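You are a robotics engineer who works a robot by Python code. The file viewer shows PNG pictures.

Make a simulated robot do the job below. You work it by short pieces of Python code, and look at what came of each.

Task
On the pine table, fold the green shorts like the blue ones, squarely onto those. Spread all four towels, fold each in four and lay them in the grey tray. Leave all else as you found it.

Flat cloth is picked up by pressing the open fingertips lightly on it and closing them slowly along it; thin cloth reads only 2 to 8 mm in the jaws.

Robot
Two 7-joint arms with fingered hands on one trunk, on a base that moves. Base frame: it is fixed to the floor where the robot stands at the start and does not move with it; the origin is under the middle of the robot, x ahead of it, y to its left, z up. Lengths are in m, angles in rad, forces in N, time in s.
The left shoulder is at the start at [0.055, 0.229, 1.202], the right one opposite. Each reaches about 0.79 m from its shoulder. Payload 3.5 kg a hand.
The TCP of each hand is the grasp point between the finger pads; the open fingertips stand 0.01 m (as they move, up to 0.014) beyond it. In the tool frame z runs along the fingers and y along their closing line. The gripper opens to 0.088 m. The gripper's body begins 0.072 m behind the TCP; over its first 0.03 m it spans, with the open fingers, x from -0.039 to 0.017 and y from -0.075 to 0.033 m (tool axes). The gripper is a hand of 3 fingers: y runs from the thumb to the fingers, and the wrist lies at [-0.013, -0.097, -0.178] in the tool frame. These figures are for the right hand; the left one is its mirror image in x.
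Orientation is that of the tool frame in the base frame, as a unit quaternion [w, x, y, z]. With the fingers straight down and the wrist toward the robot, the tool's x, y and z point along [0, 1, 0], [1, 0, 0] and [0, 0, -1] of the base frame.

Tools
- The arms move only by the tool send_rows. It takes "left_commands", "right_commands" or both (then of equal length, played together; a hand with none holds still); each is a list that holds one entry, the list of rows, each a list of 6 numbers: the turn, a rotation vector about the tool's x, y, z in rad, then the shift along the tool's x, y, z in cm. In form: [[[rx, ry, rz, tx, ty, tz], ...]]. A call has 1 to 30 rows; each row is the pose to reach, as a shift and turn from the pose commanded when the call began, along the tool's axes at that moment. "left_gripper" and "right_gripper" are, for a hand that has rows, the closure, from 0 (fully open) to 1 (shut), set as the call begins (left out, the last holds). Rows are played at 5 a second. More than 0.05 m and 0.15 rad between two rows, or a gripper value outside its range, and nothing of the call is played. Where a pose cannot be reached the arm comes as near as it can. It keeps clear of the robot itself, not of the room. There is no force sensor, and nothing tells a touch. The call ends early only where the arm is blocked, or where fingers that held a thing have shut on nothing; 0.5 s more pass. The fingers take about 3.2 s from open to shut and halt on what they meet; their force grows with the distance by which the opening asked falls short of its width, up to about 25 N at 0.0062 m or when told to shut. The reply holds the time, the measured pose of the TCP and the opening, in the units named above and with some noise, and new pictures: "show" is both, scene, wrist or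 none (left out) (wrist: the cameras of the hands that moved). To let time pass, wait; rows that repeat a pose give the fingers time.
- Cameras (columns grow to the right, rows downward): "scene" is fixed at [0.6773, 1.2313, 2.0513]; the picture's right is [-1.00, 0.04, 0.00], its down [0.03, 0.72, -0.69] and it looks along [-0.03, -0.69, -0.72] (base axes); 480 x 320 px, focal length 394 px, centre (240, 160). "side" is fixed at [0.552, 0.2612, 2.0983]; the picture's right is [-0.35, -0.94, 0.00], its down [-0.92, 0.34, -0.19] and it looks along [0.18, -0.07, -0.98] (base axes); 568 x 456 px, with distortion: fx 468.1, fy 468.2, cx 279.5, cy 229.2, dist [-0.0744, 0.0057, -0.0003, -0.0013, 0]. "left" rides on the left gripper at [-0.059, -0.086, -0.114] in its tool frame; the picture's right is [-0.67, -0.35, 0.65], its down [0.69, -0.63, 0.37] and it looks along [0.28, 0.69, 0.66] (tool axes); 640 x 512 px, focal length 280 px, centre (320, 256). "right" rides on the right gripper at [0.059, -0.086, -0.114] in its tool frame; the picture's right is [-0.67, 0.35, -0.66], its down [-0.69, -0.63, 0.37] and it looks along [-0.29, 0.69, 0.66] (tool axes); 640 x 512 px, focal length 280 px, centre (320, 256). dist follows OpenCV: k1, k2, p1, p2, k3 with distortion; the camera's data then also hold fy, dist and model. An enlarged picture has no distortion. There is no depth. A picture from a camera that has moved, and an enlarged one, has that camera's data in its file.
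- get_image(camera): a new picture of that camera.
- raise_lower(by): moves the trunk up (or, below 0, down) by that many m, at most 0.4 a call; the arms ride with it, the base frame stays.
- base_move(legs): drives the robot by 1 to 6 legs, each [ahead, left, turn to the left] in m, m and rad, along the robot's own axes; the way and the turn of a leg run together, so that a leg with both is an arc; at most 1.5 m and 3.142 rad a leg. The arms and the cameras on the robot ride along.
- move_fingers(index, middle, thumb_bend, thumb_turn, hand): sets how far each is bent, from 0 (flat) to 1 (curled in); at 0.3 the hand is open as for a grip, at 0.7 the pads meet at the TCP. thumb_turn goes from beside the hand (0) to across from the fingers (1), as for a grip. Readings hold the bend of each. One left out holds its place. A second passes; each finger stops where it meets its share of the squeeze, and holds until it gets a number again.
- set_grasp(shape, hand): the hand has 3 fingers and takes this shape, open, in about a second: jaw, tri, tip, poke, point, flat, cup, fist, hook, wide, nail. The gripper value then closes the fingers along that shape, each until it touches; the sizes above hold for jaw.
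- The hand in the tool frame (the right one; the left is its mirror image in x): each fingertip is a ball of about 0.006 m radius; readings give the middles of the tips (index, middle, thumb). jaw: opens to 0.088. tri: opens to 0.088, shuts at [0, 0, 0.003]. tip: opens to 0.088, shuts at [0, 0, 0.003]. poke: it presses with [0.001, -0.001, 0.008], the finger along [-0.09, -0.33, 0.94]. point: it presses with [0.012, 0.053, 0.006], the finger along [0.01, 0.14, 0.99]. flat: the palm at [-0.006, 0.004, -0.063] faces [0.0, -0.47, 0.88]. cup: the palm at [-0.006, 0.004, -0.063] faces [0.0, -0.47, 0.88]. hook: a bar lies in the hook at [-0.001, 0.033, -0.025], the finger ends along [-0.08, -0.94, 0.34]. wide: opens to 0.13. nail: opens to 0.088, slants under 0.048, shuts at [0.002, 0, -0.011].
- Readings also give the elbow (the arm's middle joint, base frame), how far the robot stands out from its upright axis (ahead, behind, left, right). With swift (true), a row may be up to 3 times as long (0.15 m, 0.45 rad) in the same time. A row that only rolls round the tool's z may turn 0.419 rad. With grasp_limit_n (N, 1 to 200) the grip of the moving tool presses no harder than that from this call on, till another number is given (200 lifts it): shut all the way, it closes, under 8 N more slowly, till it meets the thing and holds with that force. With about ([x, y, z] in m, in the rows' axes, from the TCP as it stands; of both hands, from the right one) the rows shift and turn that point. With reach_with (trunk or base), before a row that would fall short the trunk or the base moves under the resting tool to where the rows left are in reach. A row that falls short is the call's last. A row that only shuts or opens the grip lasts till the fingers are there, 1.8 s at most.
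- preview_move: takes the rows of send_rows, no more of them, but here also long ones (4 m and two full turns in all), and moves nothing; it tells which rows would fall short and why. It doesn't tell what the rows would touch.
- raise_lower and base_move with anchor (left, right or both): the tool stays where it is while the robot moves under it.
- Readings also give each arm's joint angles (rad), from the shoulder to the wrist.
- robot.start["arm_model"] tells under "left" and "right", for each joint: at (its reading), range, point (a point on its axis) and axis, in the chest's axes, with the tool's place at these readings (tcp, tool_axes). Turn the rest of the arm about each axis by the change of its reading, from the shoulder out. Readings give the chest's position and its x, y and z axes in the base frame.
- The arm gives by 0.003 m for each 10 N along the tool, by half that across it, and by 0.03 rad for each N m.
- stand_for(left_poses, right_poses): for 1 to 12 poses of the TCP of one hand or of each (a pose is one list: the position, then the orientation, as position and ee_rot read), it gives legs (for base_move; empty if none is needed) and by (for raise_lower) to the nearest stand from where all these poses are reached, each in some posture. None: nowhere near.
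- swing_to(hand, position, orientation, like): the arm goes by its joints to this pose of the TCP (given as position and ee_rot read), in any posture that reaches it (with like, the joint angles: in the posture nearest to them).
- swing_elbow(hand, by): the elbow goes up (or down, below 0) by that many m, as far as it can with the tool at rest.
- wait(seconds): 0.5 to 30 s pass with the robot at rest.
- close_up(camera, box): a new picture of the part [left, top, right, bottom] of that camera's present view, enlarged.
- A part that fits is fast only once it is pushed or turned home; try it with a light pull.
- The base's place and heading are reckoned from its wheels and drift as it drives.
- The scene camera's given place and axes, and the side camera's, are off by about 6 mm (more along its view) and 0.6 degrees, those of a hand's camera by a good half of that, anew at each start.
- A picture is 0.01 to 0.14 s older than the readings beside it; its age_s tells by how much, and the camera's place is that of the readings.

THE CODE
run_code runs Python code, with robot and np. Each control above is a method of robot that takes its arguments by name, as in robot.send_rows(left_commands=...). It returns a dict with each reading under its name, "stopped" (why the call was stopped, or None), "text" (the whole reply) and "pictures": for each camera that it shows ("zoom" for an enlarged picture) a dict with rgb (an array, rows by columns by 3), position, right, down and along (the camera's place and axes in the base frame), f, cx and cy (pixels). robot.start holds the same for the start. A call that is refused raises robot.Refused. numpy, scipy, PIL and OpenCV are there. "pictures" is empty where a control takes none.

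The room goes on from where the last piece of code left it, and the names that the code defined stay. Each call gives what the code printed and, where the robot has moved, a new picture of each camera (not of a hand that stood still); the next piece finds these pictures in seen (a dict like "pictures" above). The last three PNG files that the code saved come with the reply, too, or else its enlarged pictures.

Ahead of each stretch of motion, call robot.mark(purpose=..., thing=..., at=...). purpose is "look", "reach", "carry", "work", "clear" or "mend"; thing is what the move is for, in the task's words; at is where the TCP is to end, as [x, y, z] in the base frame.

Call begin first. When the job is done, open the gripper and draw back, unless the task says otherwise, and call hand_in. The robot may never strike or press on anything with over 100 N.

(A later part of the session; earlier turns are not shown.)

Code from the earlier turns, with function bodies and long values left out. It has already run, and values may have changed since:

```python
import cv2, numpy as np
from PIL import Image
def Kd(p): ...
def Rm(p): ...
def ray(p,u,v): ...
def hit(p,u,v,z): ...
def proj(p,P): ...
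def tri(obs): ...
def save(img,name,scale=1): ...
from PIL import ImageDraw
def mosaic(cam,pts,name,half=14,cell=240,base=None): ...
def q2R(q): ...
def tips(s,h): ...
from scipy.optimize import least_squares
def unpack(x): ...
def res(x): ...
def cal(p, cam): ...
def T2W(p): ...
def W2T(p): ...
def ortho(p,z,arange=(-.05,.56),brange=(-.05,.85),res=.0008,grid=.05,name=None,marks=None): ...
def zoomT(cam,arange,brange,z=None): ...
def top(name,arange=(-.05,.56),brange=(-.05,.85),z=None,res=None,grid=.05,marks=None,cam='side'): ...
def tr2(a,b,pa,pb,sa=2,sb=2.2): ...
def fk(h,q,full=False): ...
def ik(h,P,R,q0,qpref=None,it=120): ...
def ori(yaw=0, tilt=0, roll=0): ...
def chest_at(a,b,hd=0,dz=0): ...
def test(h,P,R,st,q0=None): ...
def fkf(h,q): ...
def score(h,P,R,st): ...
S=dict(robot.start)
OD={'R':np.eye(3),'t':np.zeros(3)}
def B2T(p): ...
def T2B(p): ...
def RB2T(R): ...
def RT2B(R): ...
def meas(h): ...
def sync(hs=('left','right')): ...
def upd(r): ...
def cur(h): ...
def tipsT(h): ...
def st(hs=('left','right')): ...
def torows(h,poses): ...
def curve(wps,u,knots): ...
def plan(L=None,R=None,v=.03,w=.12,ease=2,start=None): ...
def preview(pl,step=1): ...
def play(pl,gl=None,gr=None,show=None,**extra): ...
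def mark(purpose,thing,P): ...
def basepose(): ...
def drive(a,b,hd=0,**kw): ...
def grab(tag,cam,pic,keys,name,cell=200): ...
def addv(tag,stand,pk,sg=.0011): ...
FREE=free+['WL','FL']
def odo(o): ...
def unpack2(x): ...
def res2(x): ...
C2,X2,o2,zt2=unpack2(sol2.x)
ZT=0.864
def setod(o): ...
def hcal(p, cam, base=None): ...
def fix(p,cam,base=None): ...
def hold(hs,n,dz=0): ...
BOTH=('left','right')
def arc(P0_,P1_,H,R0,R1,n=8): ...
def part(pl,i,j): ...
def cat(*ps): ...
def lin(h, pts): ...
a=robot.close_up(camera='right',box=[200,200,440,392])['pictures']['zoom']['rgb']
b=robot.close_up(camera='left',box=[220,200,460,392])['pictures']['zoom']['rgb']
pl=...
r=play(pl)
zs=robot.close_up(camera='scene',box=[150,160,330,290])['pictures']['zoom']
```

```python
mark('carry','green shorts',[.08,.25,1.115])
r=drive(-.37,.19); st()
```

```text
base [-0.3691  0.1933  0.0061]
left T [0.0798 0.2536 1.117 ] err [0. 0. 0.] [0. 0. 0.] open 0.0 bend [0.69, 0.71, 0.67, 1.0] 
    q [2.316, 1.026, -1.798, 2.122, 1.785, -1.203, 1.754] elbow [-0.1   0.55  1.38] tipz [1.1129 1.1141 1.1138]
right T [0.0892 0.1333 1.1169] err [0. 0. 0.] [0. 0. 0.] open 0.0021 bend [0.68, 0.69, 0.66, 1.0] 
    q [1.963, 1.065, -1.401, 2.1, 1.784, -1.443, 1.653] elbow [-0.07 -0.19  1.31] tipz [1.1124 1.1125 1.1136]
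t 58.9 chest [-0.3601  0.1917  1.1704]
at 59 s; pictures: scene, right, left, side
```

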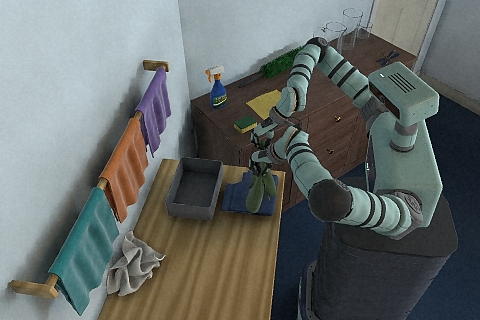

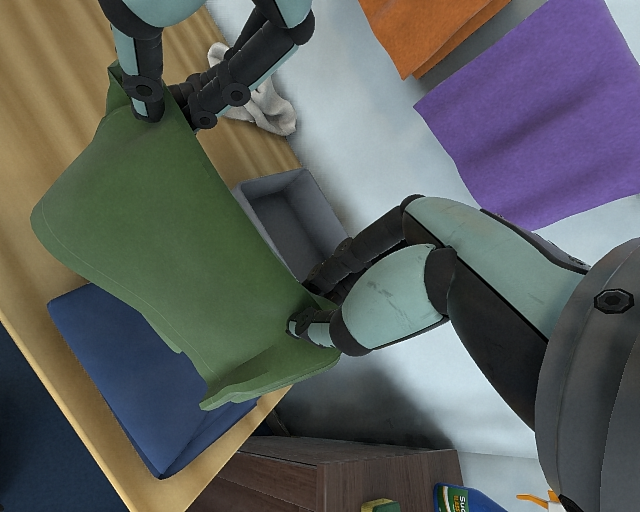

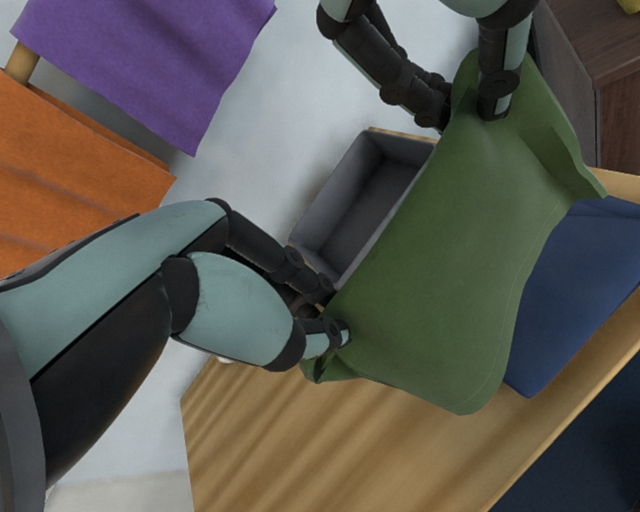

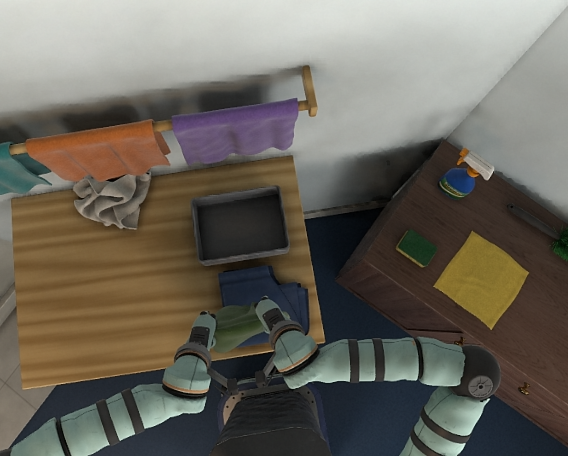

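```python
LT={k:W2T(X2[k]) for k in FREE}
def reloc(pts=(),lines=(),pics=None,apply=True):
    pics=pics or seen; o0=OD['o'].copy()
    def f(o):
        OD['o']=o; r=[]; pc={c:hcal(pics[c],c) for c in {p[0] for p in list(pts)+list(lines)}}
        for cam,u,v,Xt in pts:
            Xt=LT[Xt] if isinstance(Xt,str) else np.array(Xt)
            r+=list((proj(pc[cam],T2W(Xt))[0]-[u,v])/1.2)
        for cam,u,v,ax,val,z in lines: r.append((W2T(hit(pc[cam],u,v,z))[ax]-val)/.002)
        return np.r_[r,(o-o0)/[.02,.02,.015]]
    s=least_squares(f,o0,loss='soft_l1',x_scale=.01); OD['o']=o0
    print('odo',o0,'->',s.x,'res',np.round(s.fun[:-3],1))
    if apply: setod(s.x)
def overlay(cam,name,pic=None,extra=(),scale=1.5):
    p=fix(pic or seen[cam],cam); im=Image.fromarray(p['rgb']).resize((int(p['rgb'].shape[1]*scale),int(p['rgb'].shape[0]*scale)),Image.LANCZOS); d=ImageDraw.Draw(im)
    cs=[LT[k] for k in ['NR','FR','FL','NL','NR']]
    Ps=np.concatenate([np.linspace(a,b,40) for a,b in zip(cs,cs[1:])])
    def dots(Ps,col,r=1):
        Pw=T2W(Ps); ok=(Pw-p['position'])@np.array(p['along'])>.02
        for u,v in proj(p,Pw)[ok]*scale: d.ellipse([u-r,v-r,u+r,v+r],fill=col)
    dots(Ps,(255,0,0))
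    if len(extra): dots(np.array(extra),(0,255,255),2)
    im.save(name)
reloc(pts=[('left',181,402,'FL'),('left',371,127,'FR'),('left',195,156,'PBL'),('right',414,106,'PBL')],lines=[('right',0,318,0,.002,.863),('right',131,510,0,.002,.863),('left',490,510,0,.002,.863),('left',639,368,0,.002,.863),('right',186,510,1,0,.863),('right',275,408,1,0,.863)])
overlay('left','a.png',extra=[LT['PBL'],[.026,.242,.888]]);overlay('right','b.png',extra=[LT['PBL'],[.026,.242,.888],[.028,.05,.888]]); st()
```

```text
odo [-0.0005 -0.0014 -0.0099] -> [ 0.0034 -0.0035 -0.0114] res [-0.8 -0.6 -0.7 -0.7  0.1  2.3 -0.7  1.4  0.5  0.7  0.2 -3.1  0.5 -0.2]
left T [0.0836 0.2523 1.117 ] err [0. 0. 0.] [0. 0. 0.] open 0.0 bend [0.69, 0.71, 0.67, 1.0] 
    q [2.316, 1.026, -1.798, 2.122, 1.785, -1.203, 1.754] elbow [-0.1   0.55  1.38] tipz [1.1129 1.1141 1.1138]
right T [0.0929 0.132  1.1169] err [0. 0. 0.] [0. 0. 0.] open 0.0021 bend [0.68, 0.69, 0.66, 1.0] 
    q [1.963, 1.065, -1.401, 2.1, 1.784, -1.443, 1.653] elbow [-0.06 -0.19  1.31] tipz [1.1124 1.1125 1.1136]
t 58.9 chest [-0.3564  0.191   1.1704]
at 59 s; pictures: a.png, b.png
```

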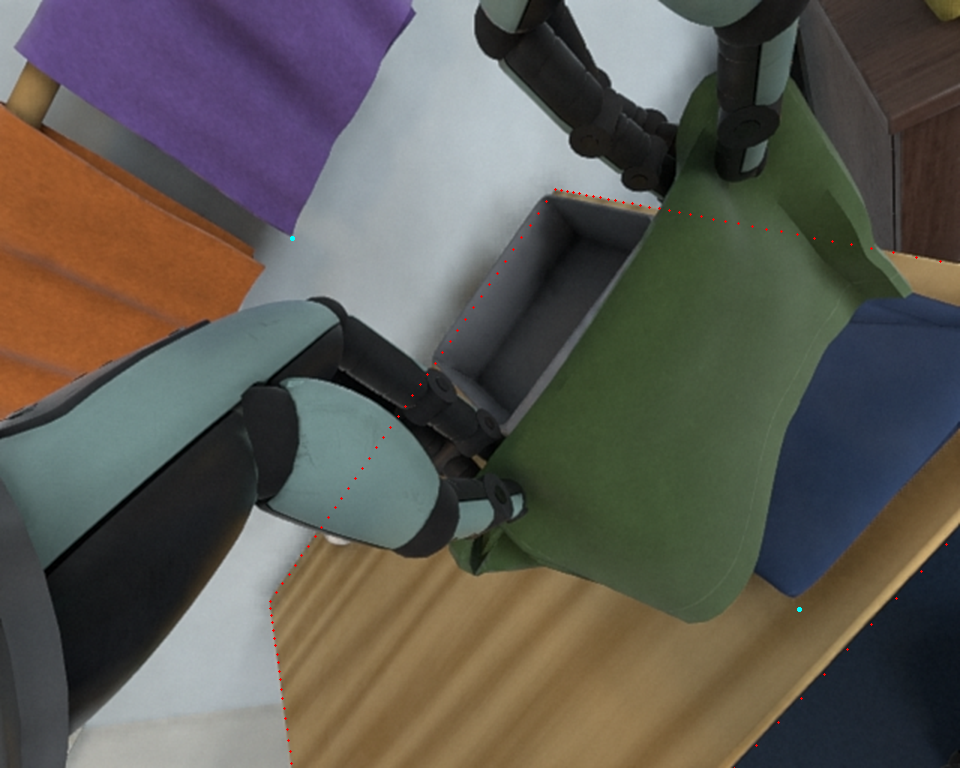

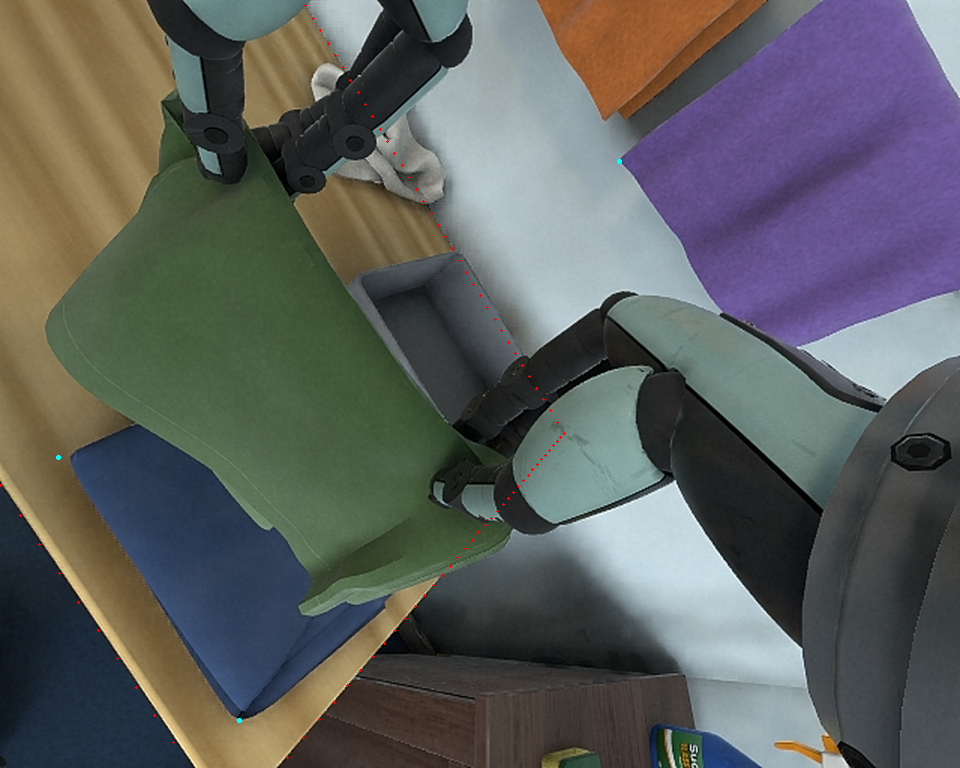

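```python
zs=cal(robot.close_up(camera='scene',box=[205,125,325,225])['pictures']['zoom'],'scene'); save(zs['rgb'],'b.png',2.4)
zz=cal(robot.close_up(camera='side',box=[180,265,320,377])['pictures']['zoom'],'side'); save(zz['rgb'],'a.png',1.6)
pL=hcal(seen['left'],'left');pR=hcal(seen['right'],'right')
def triT(*o):
    Xx,e=tri(o); return W2T(Xx),e
print('hem outer',triT((pL,604,195),(pR,202,407)))
print('hem mid?',triT((pL,466,414),(pR,31,220)))
```

```text
hem outer (array([0.051 , 0.1088, 1.0235]), [0.0008, 0.0008])
hem mid? (array([0.0328, 0.261 , 1.0155]), [0.0018, 0.0018])
at 62 s; pictures: b.png, a.png
```

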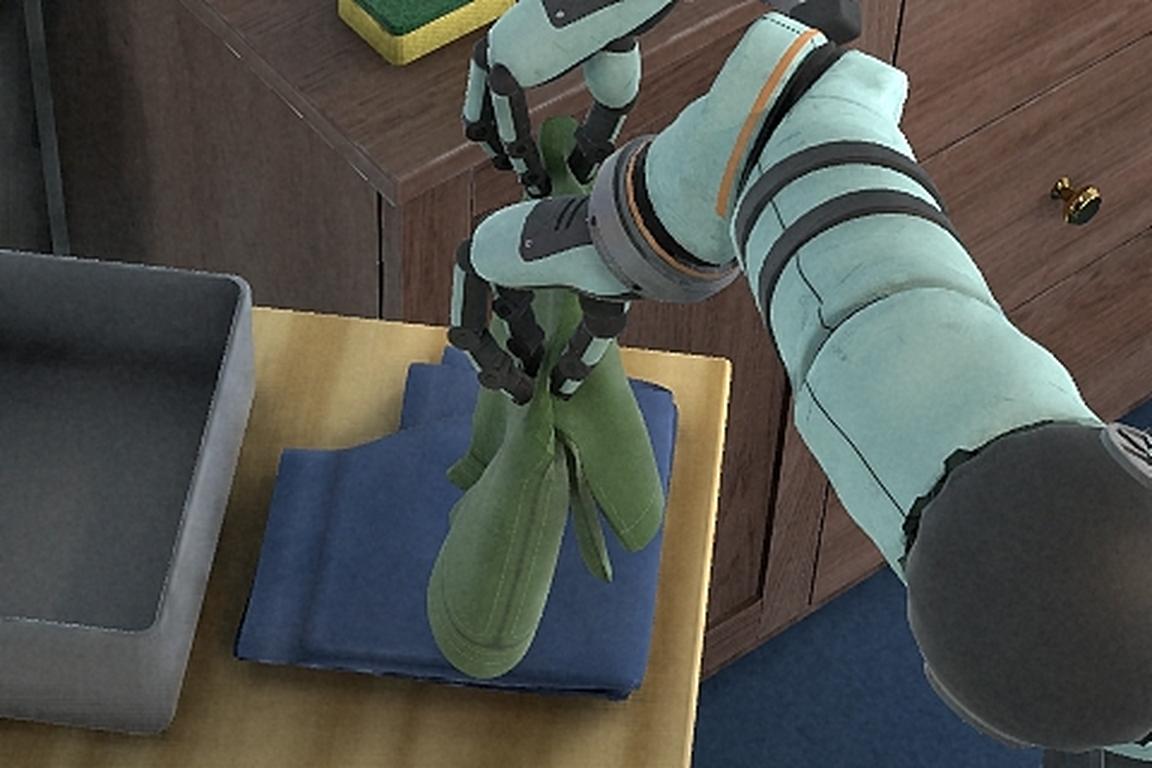

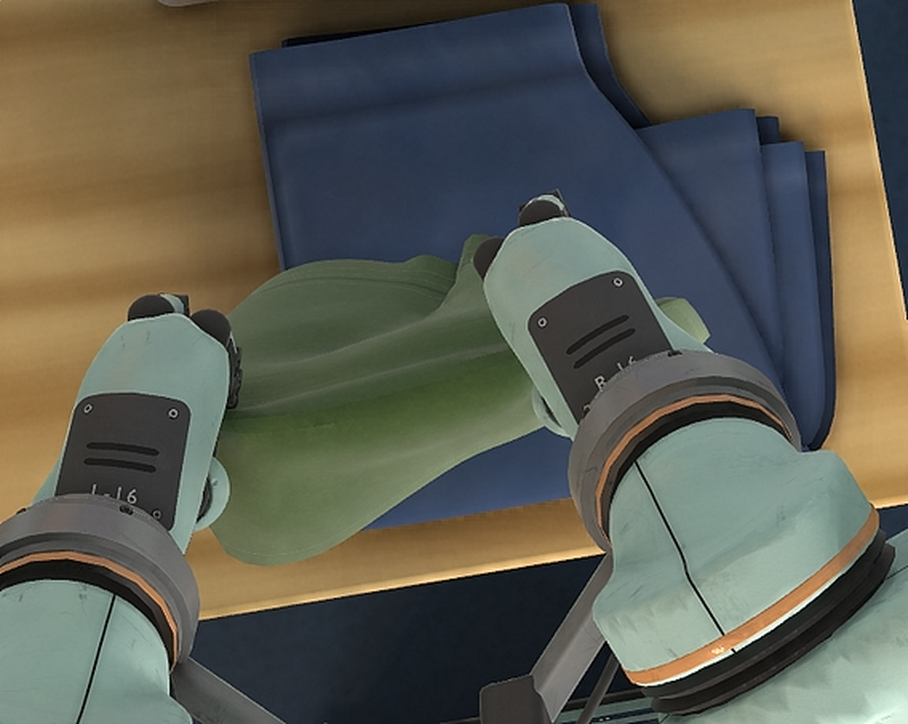

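```python
pl=plan(L=[([.165,.202,1.10],ori(-7,48))],R=[([.174,.081,1.10],ori(12,48))],v=.015,w=.075,ease=2)
p2=plan(L=[([.12,.202,.985],ori(-7,48)),([.037,.202,.908],ori(-9,30))],R=[([.129,.081,.985],ori(12,48)),([.046,.081,.908],ori(15,30))],v=.02,start={h:x[-1] for h,x in pl.items()})
al=cat(pl,p2); print(len(al['left'])); r=robot.preview_move(**{h+'_commands':[torows(h,x)] for h,x in al.items()}); print(r['text'][:900])
if 'every row is in reach' in r['text']:
    mark('carry','green shorts',[.037,.202,.908])
    r=play(pl); st()
    zs=cal(robot.close_up(camera='scene',box=[180,125,320,235])['pictures']['zoom'],'scene'); save(zs['rgb'],'b.png',2.4)
```

```text
28
every row is in reach
left fingertips at the last pose, as now bent (base frame): [[0.535, 0.348, 0.906], [0.538, 0.363, 0.907], [0.524, 0.358, 0.9]]
right fingertips at the last pose, as now bent (base frame): [[0.524, 0.241, 0.907], [0.526, 0.226, 0.907], [0.509, 0.234, 0.899]]
left T [0.1652 0.203  1.0999] err [ 0.2  1.  -0.1] [-0.003 -0.001  0.001] open 0.0 bend [0.69, 0.71, 0.67, 1.0] 
    q [1.991, 0.723, -1.822, 2.159, 0.819, -1.89, 2.728] elbow [-0.02  0.49  1.3 ] tipz [1.1    1.1004 1.0903]
right T [0.174  0.082  1.0997] err [-0.   1.  -0.3] [-0.002 -0.003 -0.005] open 0.0021 bend [0.69, 0.69, 0.66, 1.0] 
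    q [1.501, 1.166, -1.421, 2.32, 0.408, -1.503, 2.197] elbow [-0.07 -0.25  1.21] tipz [1.1004 1.1028 1.0892]
t 65.0 chest [-0.3558  0.1923  1.1707]
at 65 s; pictures: scene, right, left, side, b.png
```

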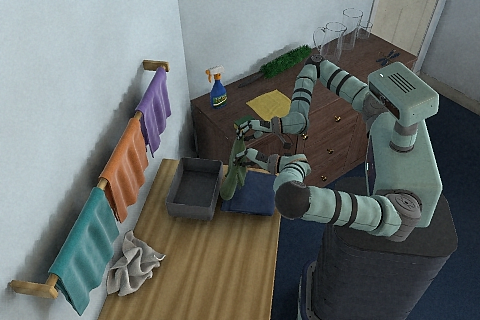

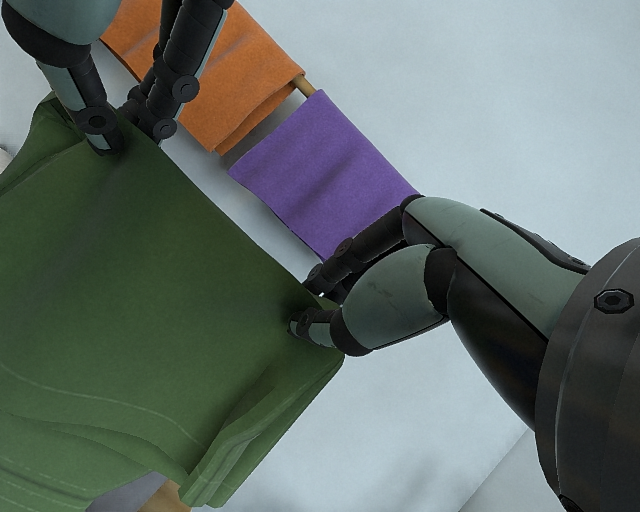

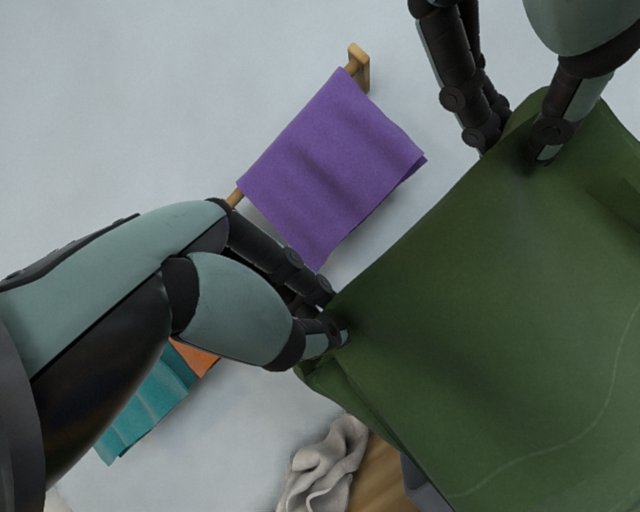

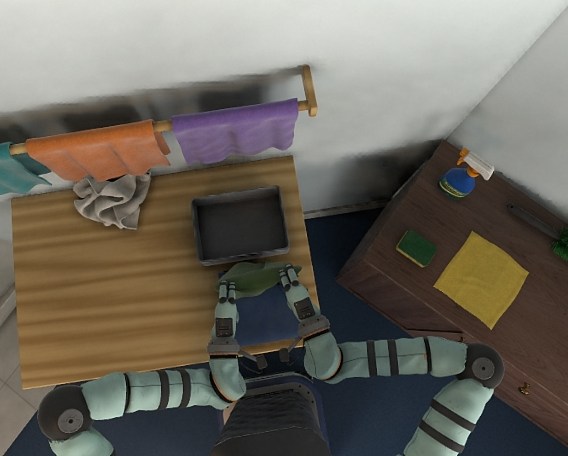

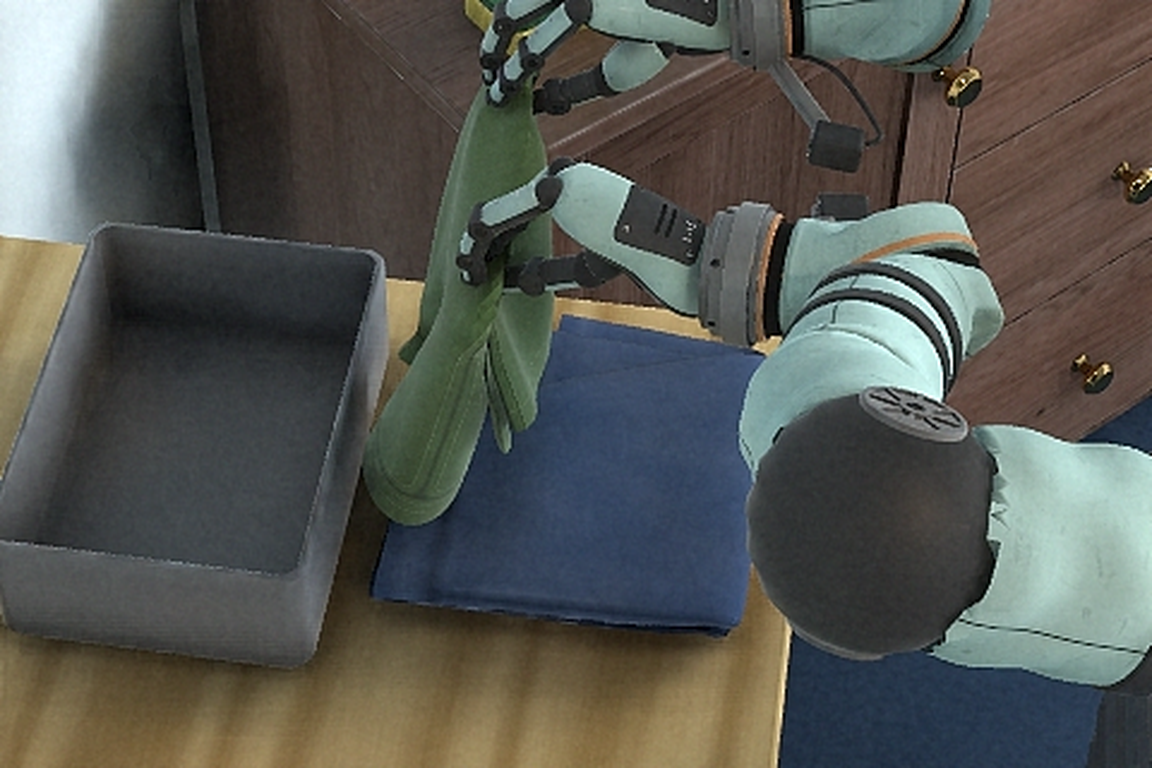

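```python
def both(seq,yl=-7,yr=12,off=(.009,-.121)):
    L=[([a,b,z],ori(yl,t)) for a,b,z,t in seq]; R=[([a+off[0],b+off[1],z],ori(yr,t)) for a,b,z,t in seq]; return dict(L=L,R=R)
pl=plan(**both([(.182,.202,1.083,50),(.172,.202,1.045,52),(.158,.202,1.005,54)]),v=.014,ease=2)
r=play(pl); st()
zs=cal(robot.close_up(camera='scene',box=[190,145,310,235])['pictures']['zoom'],'scene'); save(zs['rgb'],'b.png',2.4)
top('t0.png',(-.02,.30),(-.02,.34),z=ZT+.03,grid=.02)
```

```text
left T [0.1587 0.2031 1.0052] err [0.7 1.1 0.2] [-0.005 -0.001  0.004] open 0.0 bend [0.69, 0.71, 0.67, 1.0] 
    q [1.477, 0.627, -1.676, 2.065, 0.396, -2.072, 2.621] elbow [-0.01  0.51  1.14] tipz [1.0058 1.0063 0.9952]
right T [0.1672 0.0822 1.0043] err [ 0.2  1.2 -0.7] [-0.004 -0.001 -0.   ] open 0.0021 bend [0.69, 0.69, 0.66, 1.0] 
    q [1.23, 1.04, -1.522, 2.222, -0.038, -1.574, 2.349] elbow [-0.07 -0.24  1.13] tipz [1.0057 1.0072 0.9933]
t 68.6 chest [-0.3554  0.1925  1.1699]
at 69 s; pictures: scene, right, left, side, b.png, t0.png
```

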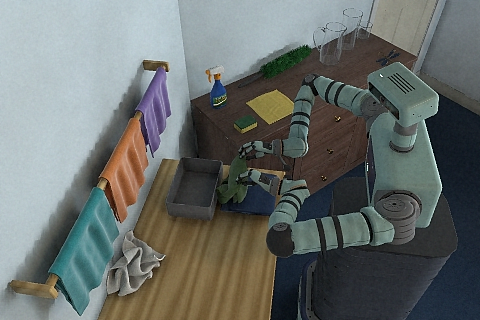

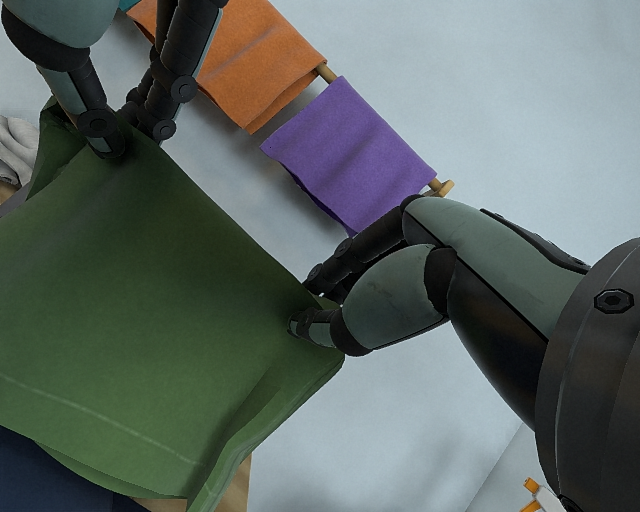

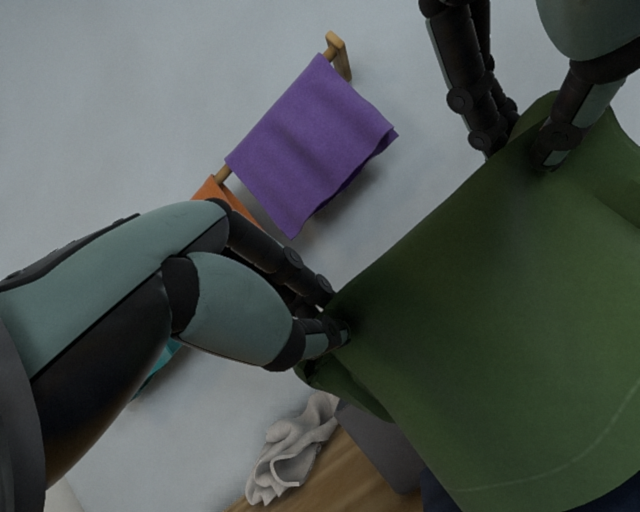

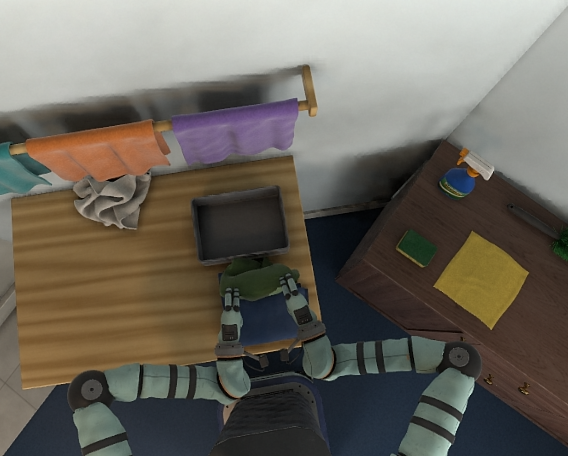

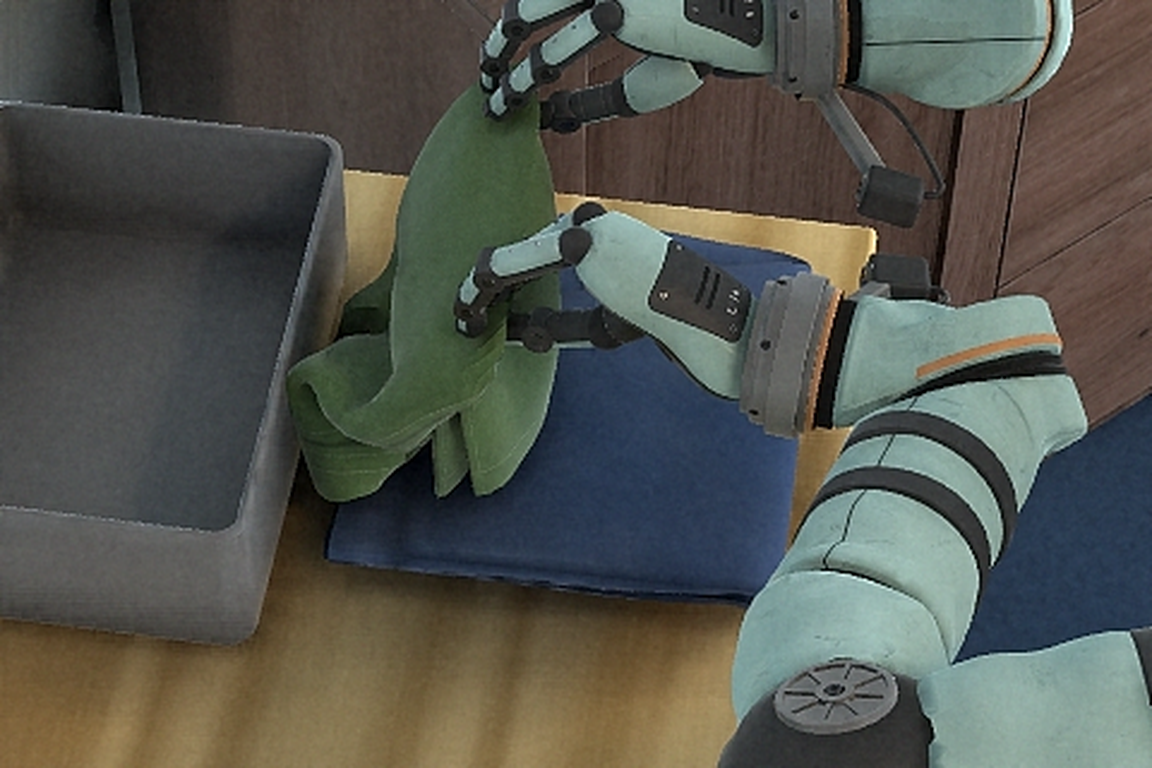

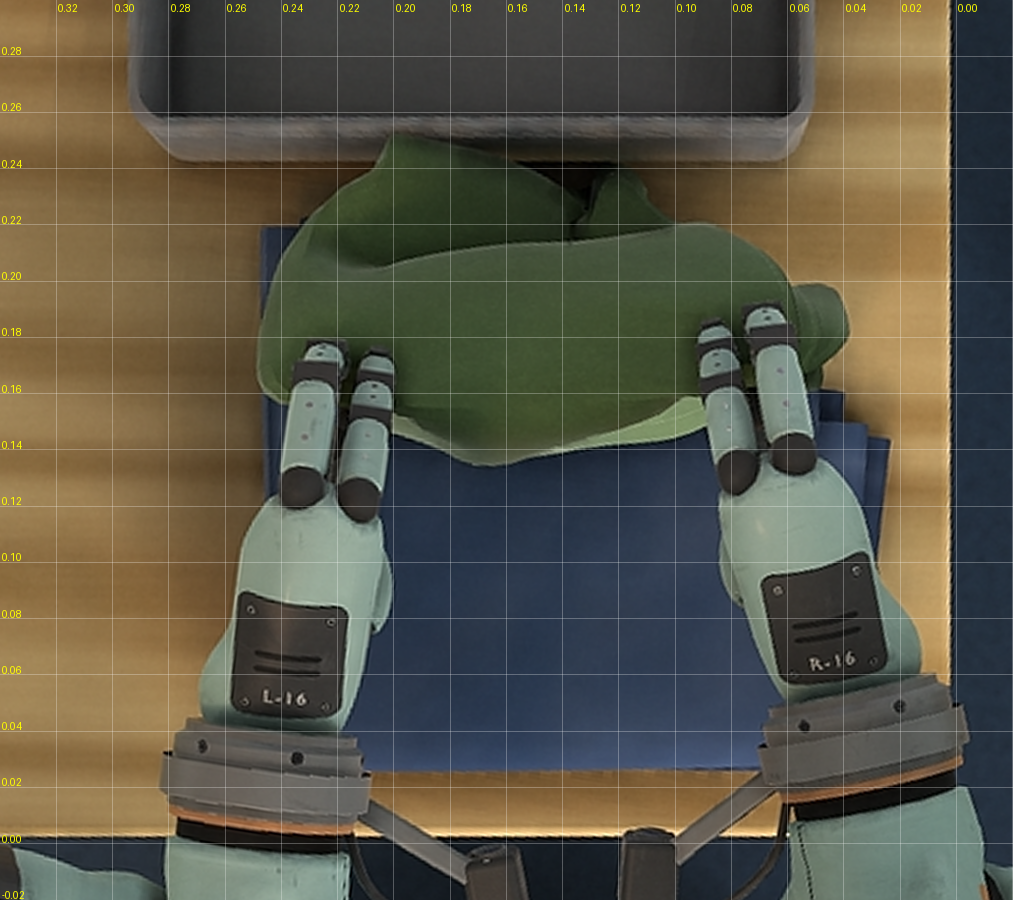

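```python
pl=plan(**both([(.128,.203,.994,54),(.092,.203,.975,52)]),v=.012,ease=2)
r=play(pl); st()
zs=cal(robot.close_up(camera='scene',box=[190,145,310,235])['pictures']['zoom'],'scene'); save(zs['rgb'],'b.png',2.4)
top('t0.png',(-.02,.30),(-.02,.34),z=ZT+.03,grid=.02)
```

```text
left T [0.0926 0.2038 0.9752] err [0.6 0.8 0.2] [-0.003 -0.005  0.001] open 0.0 bend [0.69, 0.71, 0.67, 1.0] 
    q [1.244, 0.574, -1.609, 2.199, 0.337, -2.281, 2.571] elbow [-0.03  0.51  1.07] tipz [0.9756 0.9761 0.9654]
right T [0.1013 0.0832 0.9745] err [ 0.3  1.2 -0.5] [ 0.002  0.004 -0.   ] open 0.0021 bend [0.69, 0.69, 0.66, 1.0] 
    q [1.089, 1.019, -1.555, 2.375, -0.068, -1.766, 2.358] elbow [-0.09 -0.24  1.09] tipz [0.9757 0.977  0.9637]
t 70.6 chest [-0.3559  0.1924  1.1702]
at 71 s; pictures: scene, right, left, side, b.png, t0.png
```

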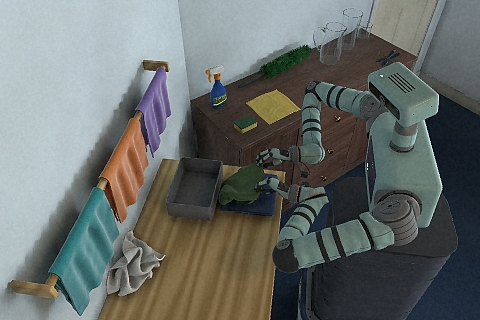

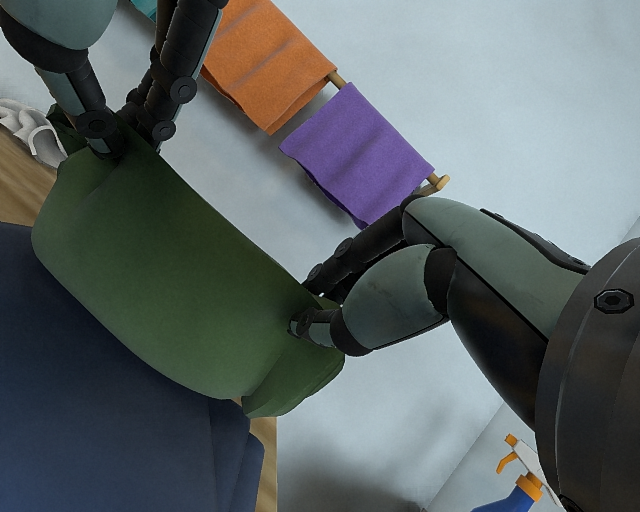

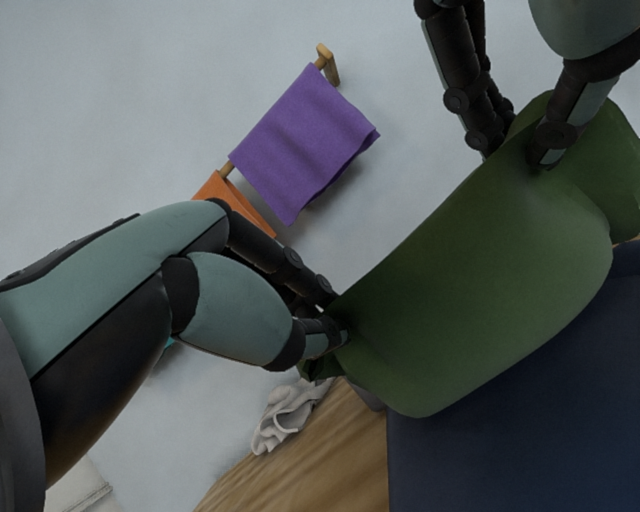

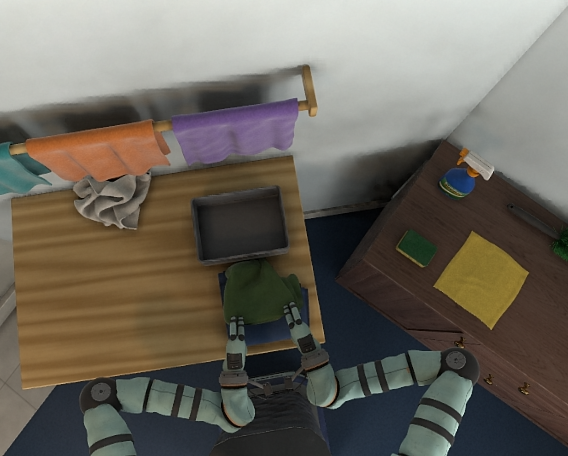

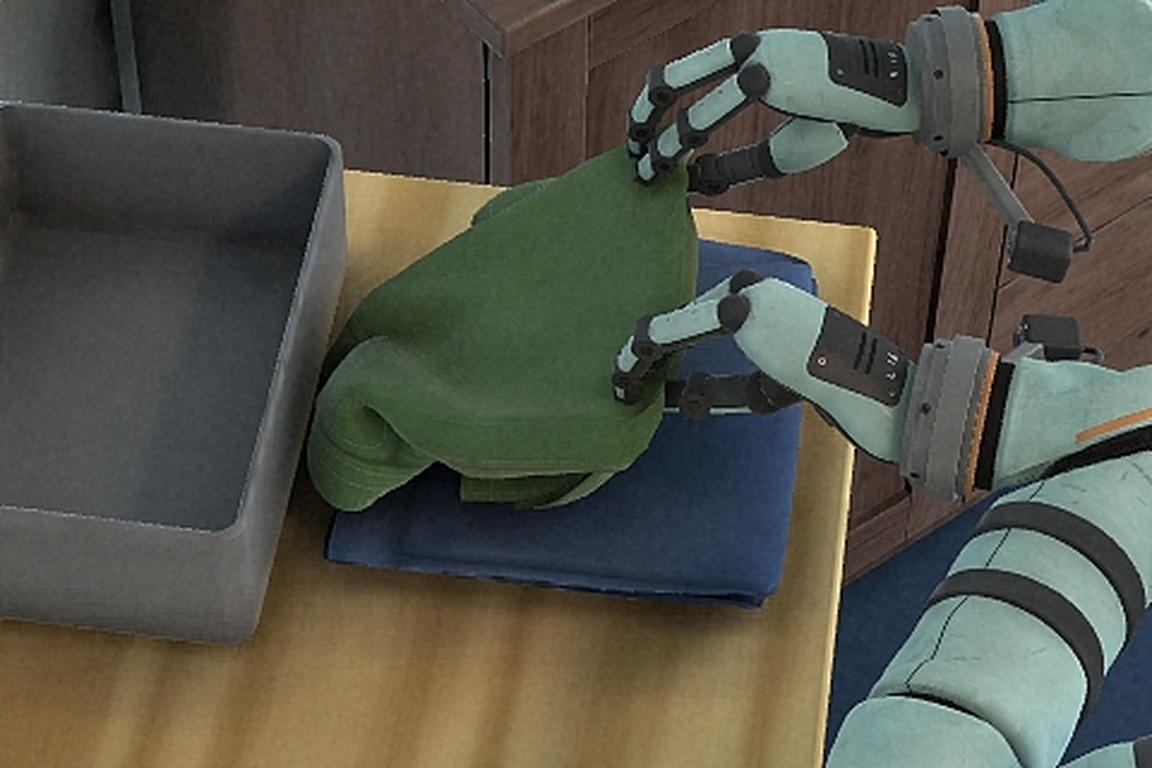

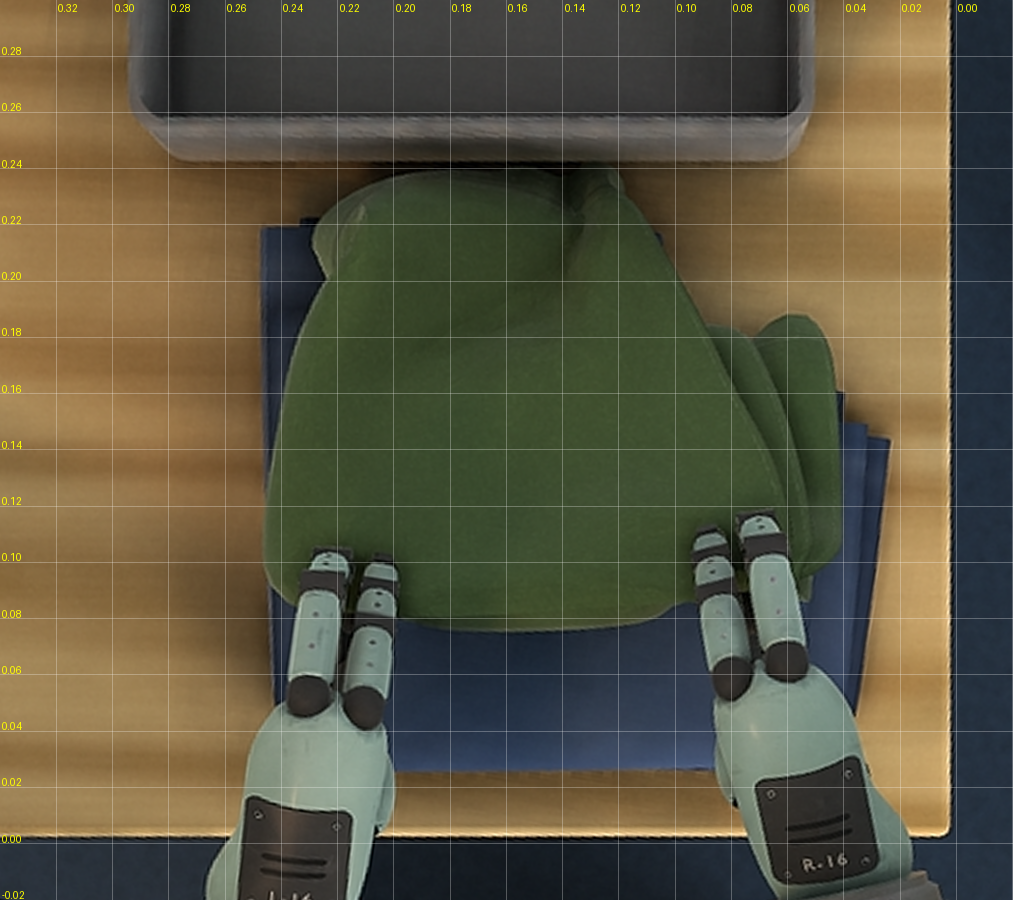

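```python
pl=plan(**both([(.058,.203,.948,44),(.036,.203,.909,35)],yl=-8,yr=13,off=(.007,-.121)),v=.011,w=.05,ease=2)
r=robot.preview_move(**{h+'_commands':[torows(h,x)] for h,x in pl.items()}); print(r['text'][:300])
if 'every row is in reach' in r['text']:
    r=play(pl); st()
zs=cal(robot.close_up(camera='scene',box=[190,145,310,235])['pictures']['zoom'],'scene'); save(zs['rgb'],'b.png',2.4)
top('t0.png',(-.02,.30),(-.02,.34),z=ZT+.03,grid=.02)
```

```text
every row is in reach
left fingertips at the last pose, as now bent (base frame): [[0.534, 0.35, 0.908], [0.539, 0.365, 0.908], [0.525, 0.36, 0.901]]
right fingertips at the last pose, as now bent (base frame): [[0.522, 0.242, 0.909], [0.524, 0.227, 0.91], [0.507, 0.236, 0.9]]
left T [0.0358 0.2039 0.9099] err [-0.2  0.9  0.9] [ 0.002 -0.004 -0.   ] open 0.0 bend [0.69, 0.71, 0.67, 1.0] 
    q [1.114, 0.538, -1.592, 2.267, 0.518, -2.3, 2.541] elbow [-0.05  0.51  1.03] tipz [0.9088 0.9093 0.9008]
right T [0.0432 0.0832 0.9095] err [0.2 1.2 0.5] [-0.002  0.001 -0.002] open 0.0019 bend [0.69, 0.7, 0.66, 1.0] 
    q [1.016, 0.993, -1.597, 2.456, 0.134, -1.803, 2.306] elbow [-0.1  -0.25  1.07] tipz [0.9087 0.9097 0.8996]
t 73.0 chest [-0.3569  0.1924  1.1706]
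at 73 s; pictures: scene, right, left, side, b.png, t0.png
```

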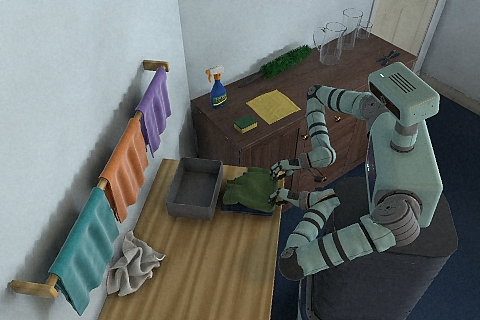

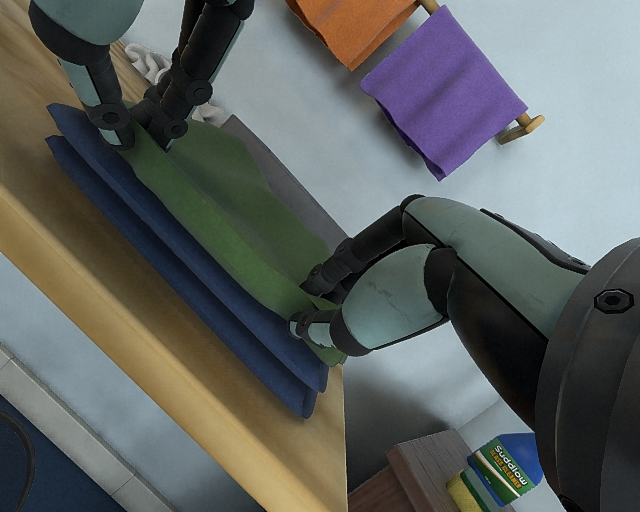

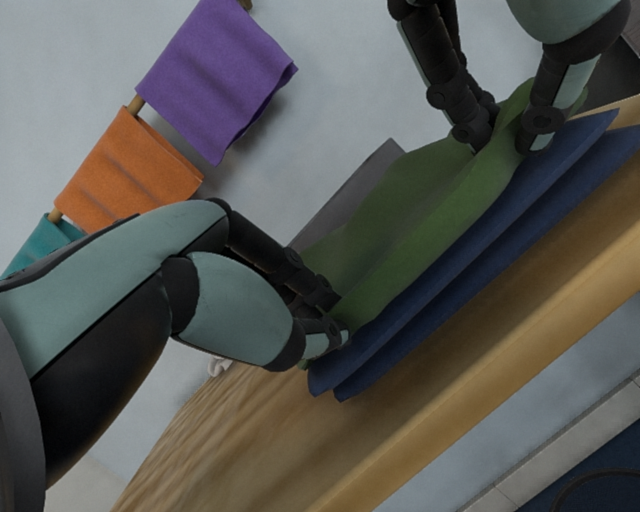

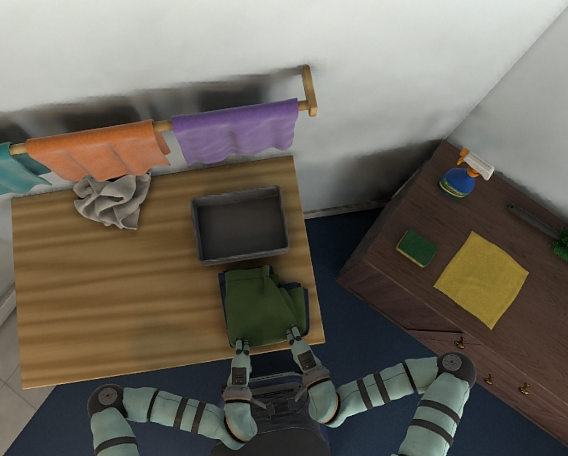

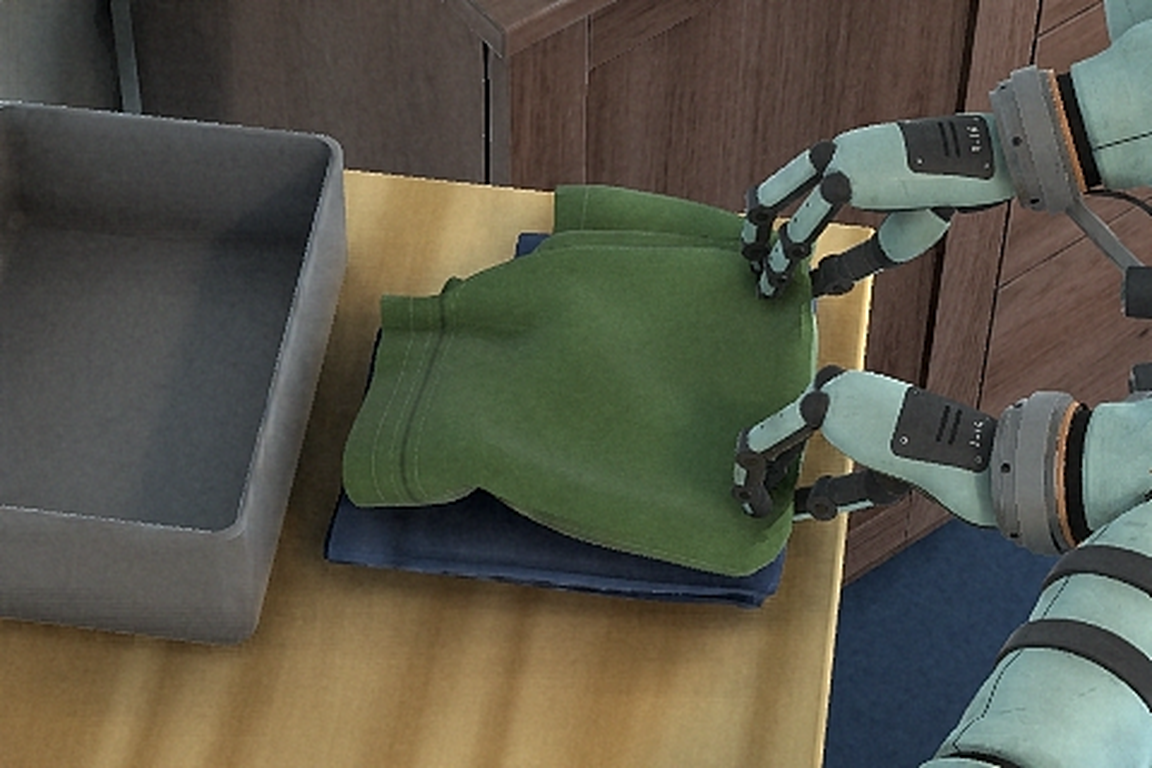

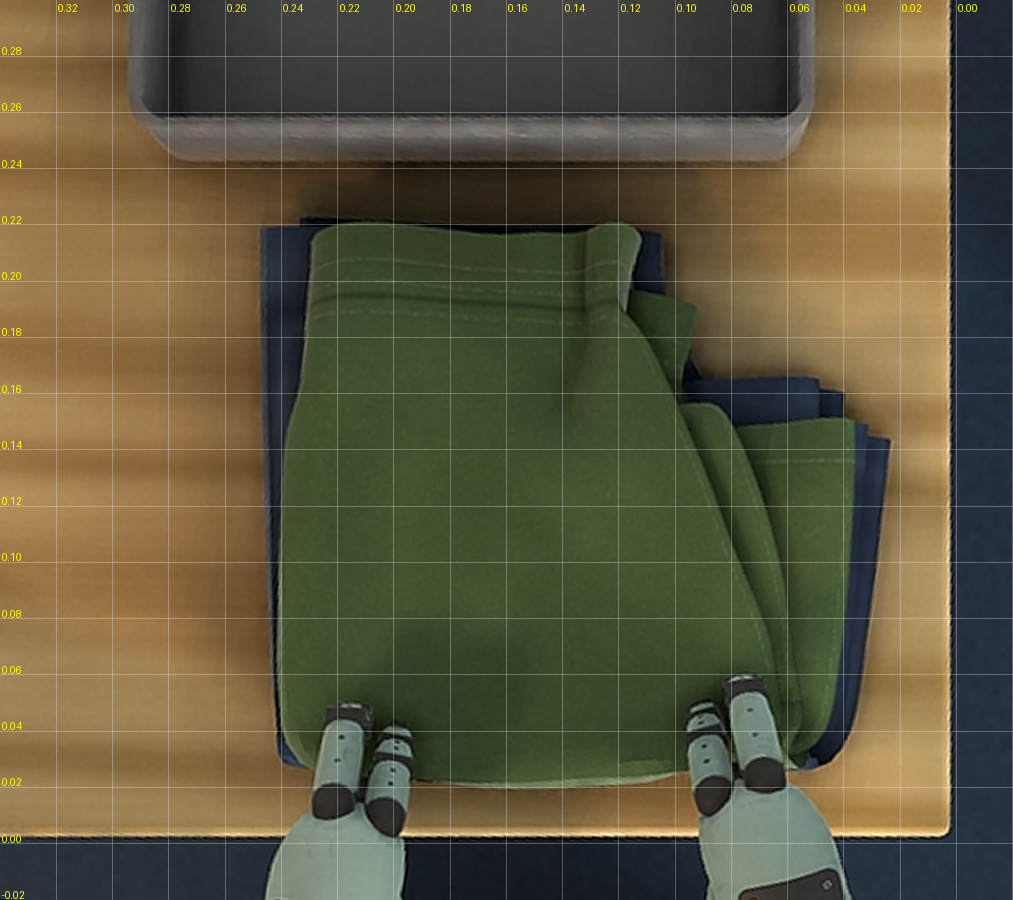

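```python
kw=dict(yl=-8,yr=13,off=(.007,-.121))
pl=plan(**both([(.075,.204,.985,42),(.14,.205,1.10,45),(.19,.206,1.152,45),(.243,.207,1.148,45),(.248,.207,1.115,46),(.205,.207,1.06,50),(.168,.207,1.008,54)],**kw),v=.019,w=.06,ease=2)
r=robot.preview_move(**{h+'_commands':[torows(h,x[:30])] for h,x in pl.items()}); print(len(pl['left']),r['text'][:300])
if 'every row is in reach' in r['text']:
    mark('mend','green shorts',[.036,.207,.909])
    r=play(pl); st()
zs=cal(robot.close_up(camera='scene',box=[180,140,310,235])['pictures']['zoom'],'scene'); save(zs['rgb'],'b.png',2.4)
top('t0.png',(-.02,.36),(-.02,.34),z=ZT+.03,grid=.02)
```

```text
29 every row is in reach
left fingertips at the last pose, as now bent (base frame): [[0.665, 0.33, 1.009], [0.668, 0.345, 1.009], [0.657, 0.338, 0.997]]
right fingertips at the last pose, as now bent (base frame): [[0.652, 0.222, 1.01], [0.653, 0.208, 1.011], [0.641, 0.216, 0.996]]
left T [0.1685 0.2082 1.008 ] err [0.5 1.2 0. ] [ 0.002  0.004 -0.004] open 0.0 bend [0.69, 0.71, 0.67, 1.0] 
    q [1.288, 0.665, -1.466, 2.059, 0.195, -1.871, 2.328] elbow [-0.03  0.53  1.09] tipz [1.0085 1.0088 0.9984]
right T [0.1755 0.0871 1.0078] err [ 0.5  1.1 -0.2] [-0.004  0.002 -0.   ] open 0.0018 bend [0.69, 0.69, 0.66, 1.0] 
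    q [1.131, 1.025, -1.377, 2.196, -0.07, -1.464, 2.217] elbow [-0.08 -0.24  1.11] tipz [1.0092 1.0106 0.9961]
t 79.5 chest [-0.3552  0.1924  1.1695]
at 80 s; pictures: scene, right, left, side, b.png, t0.png
```

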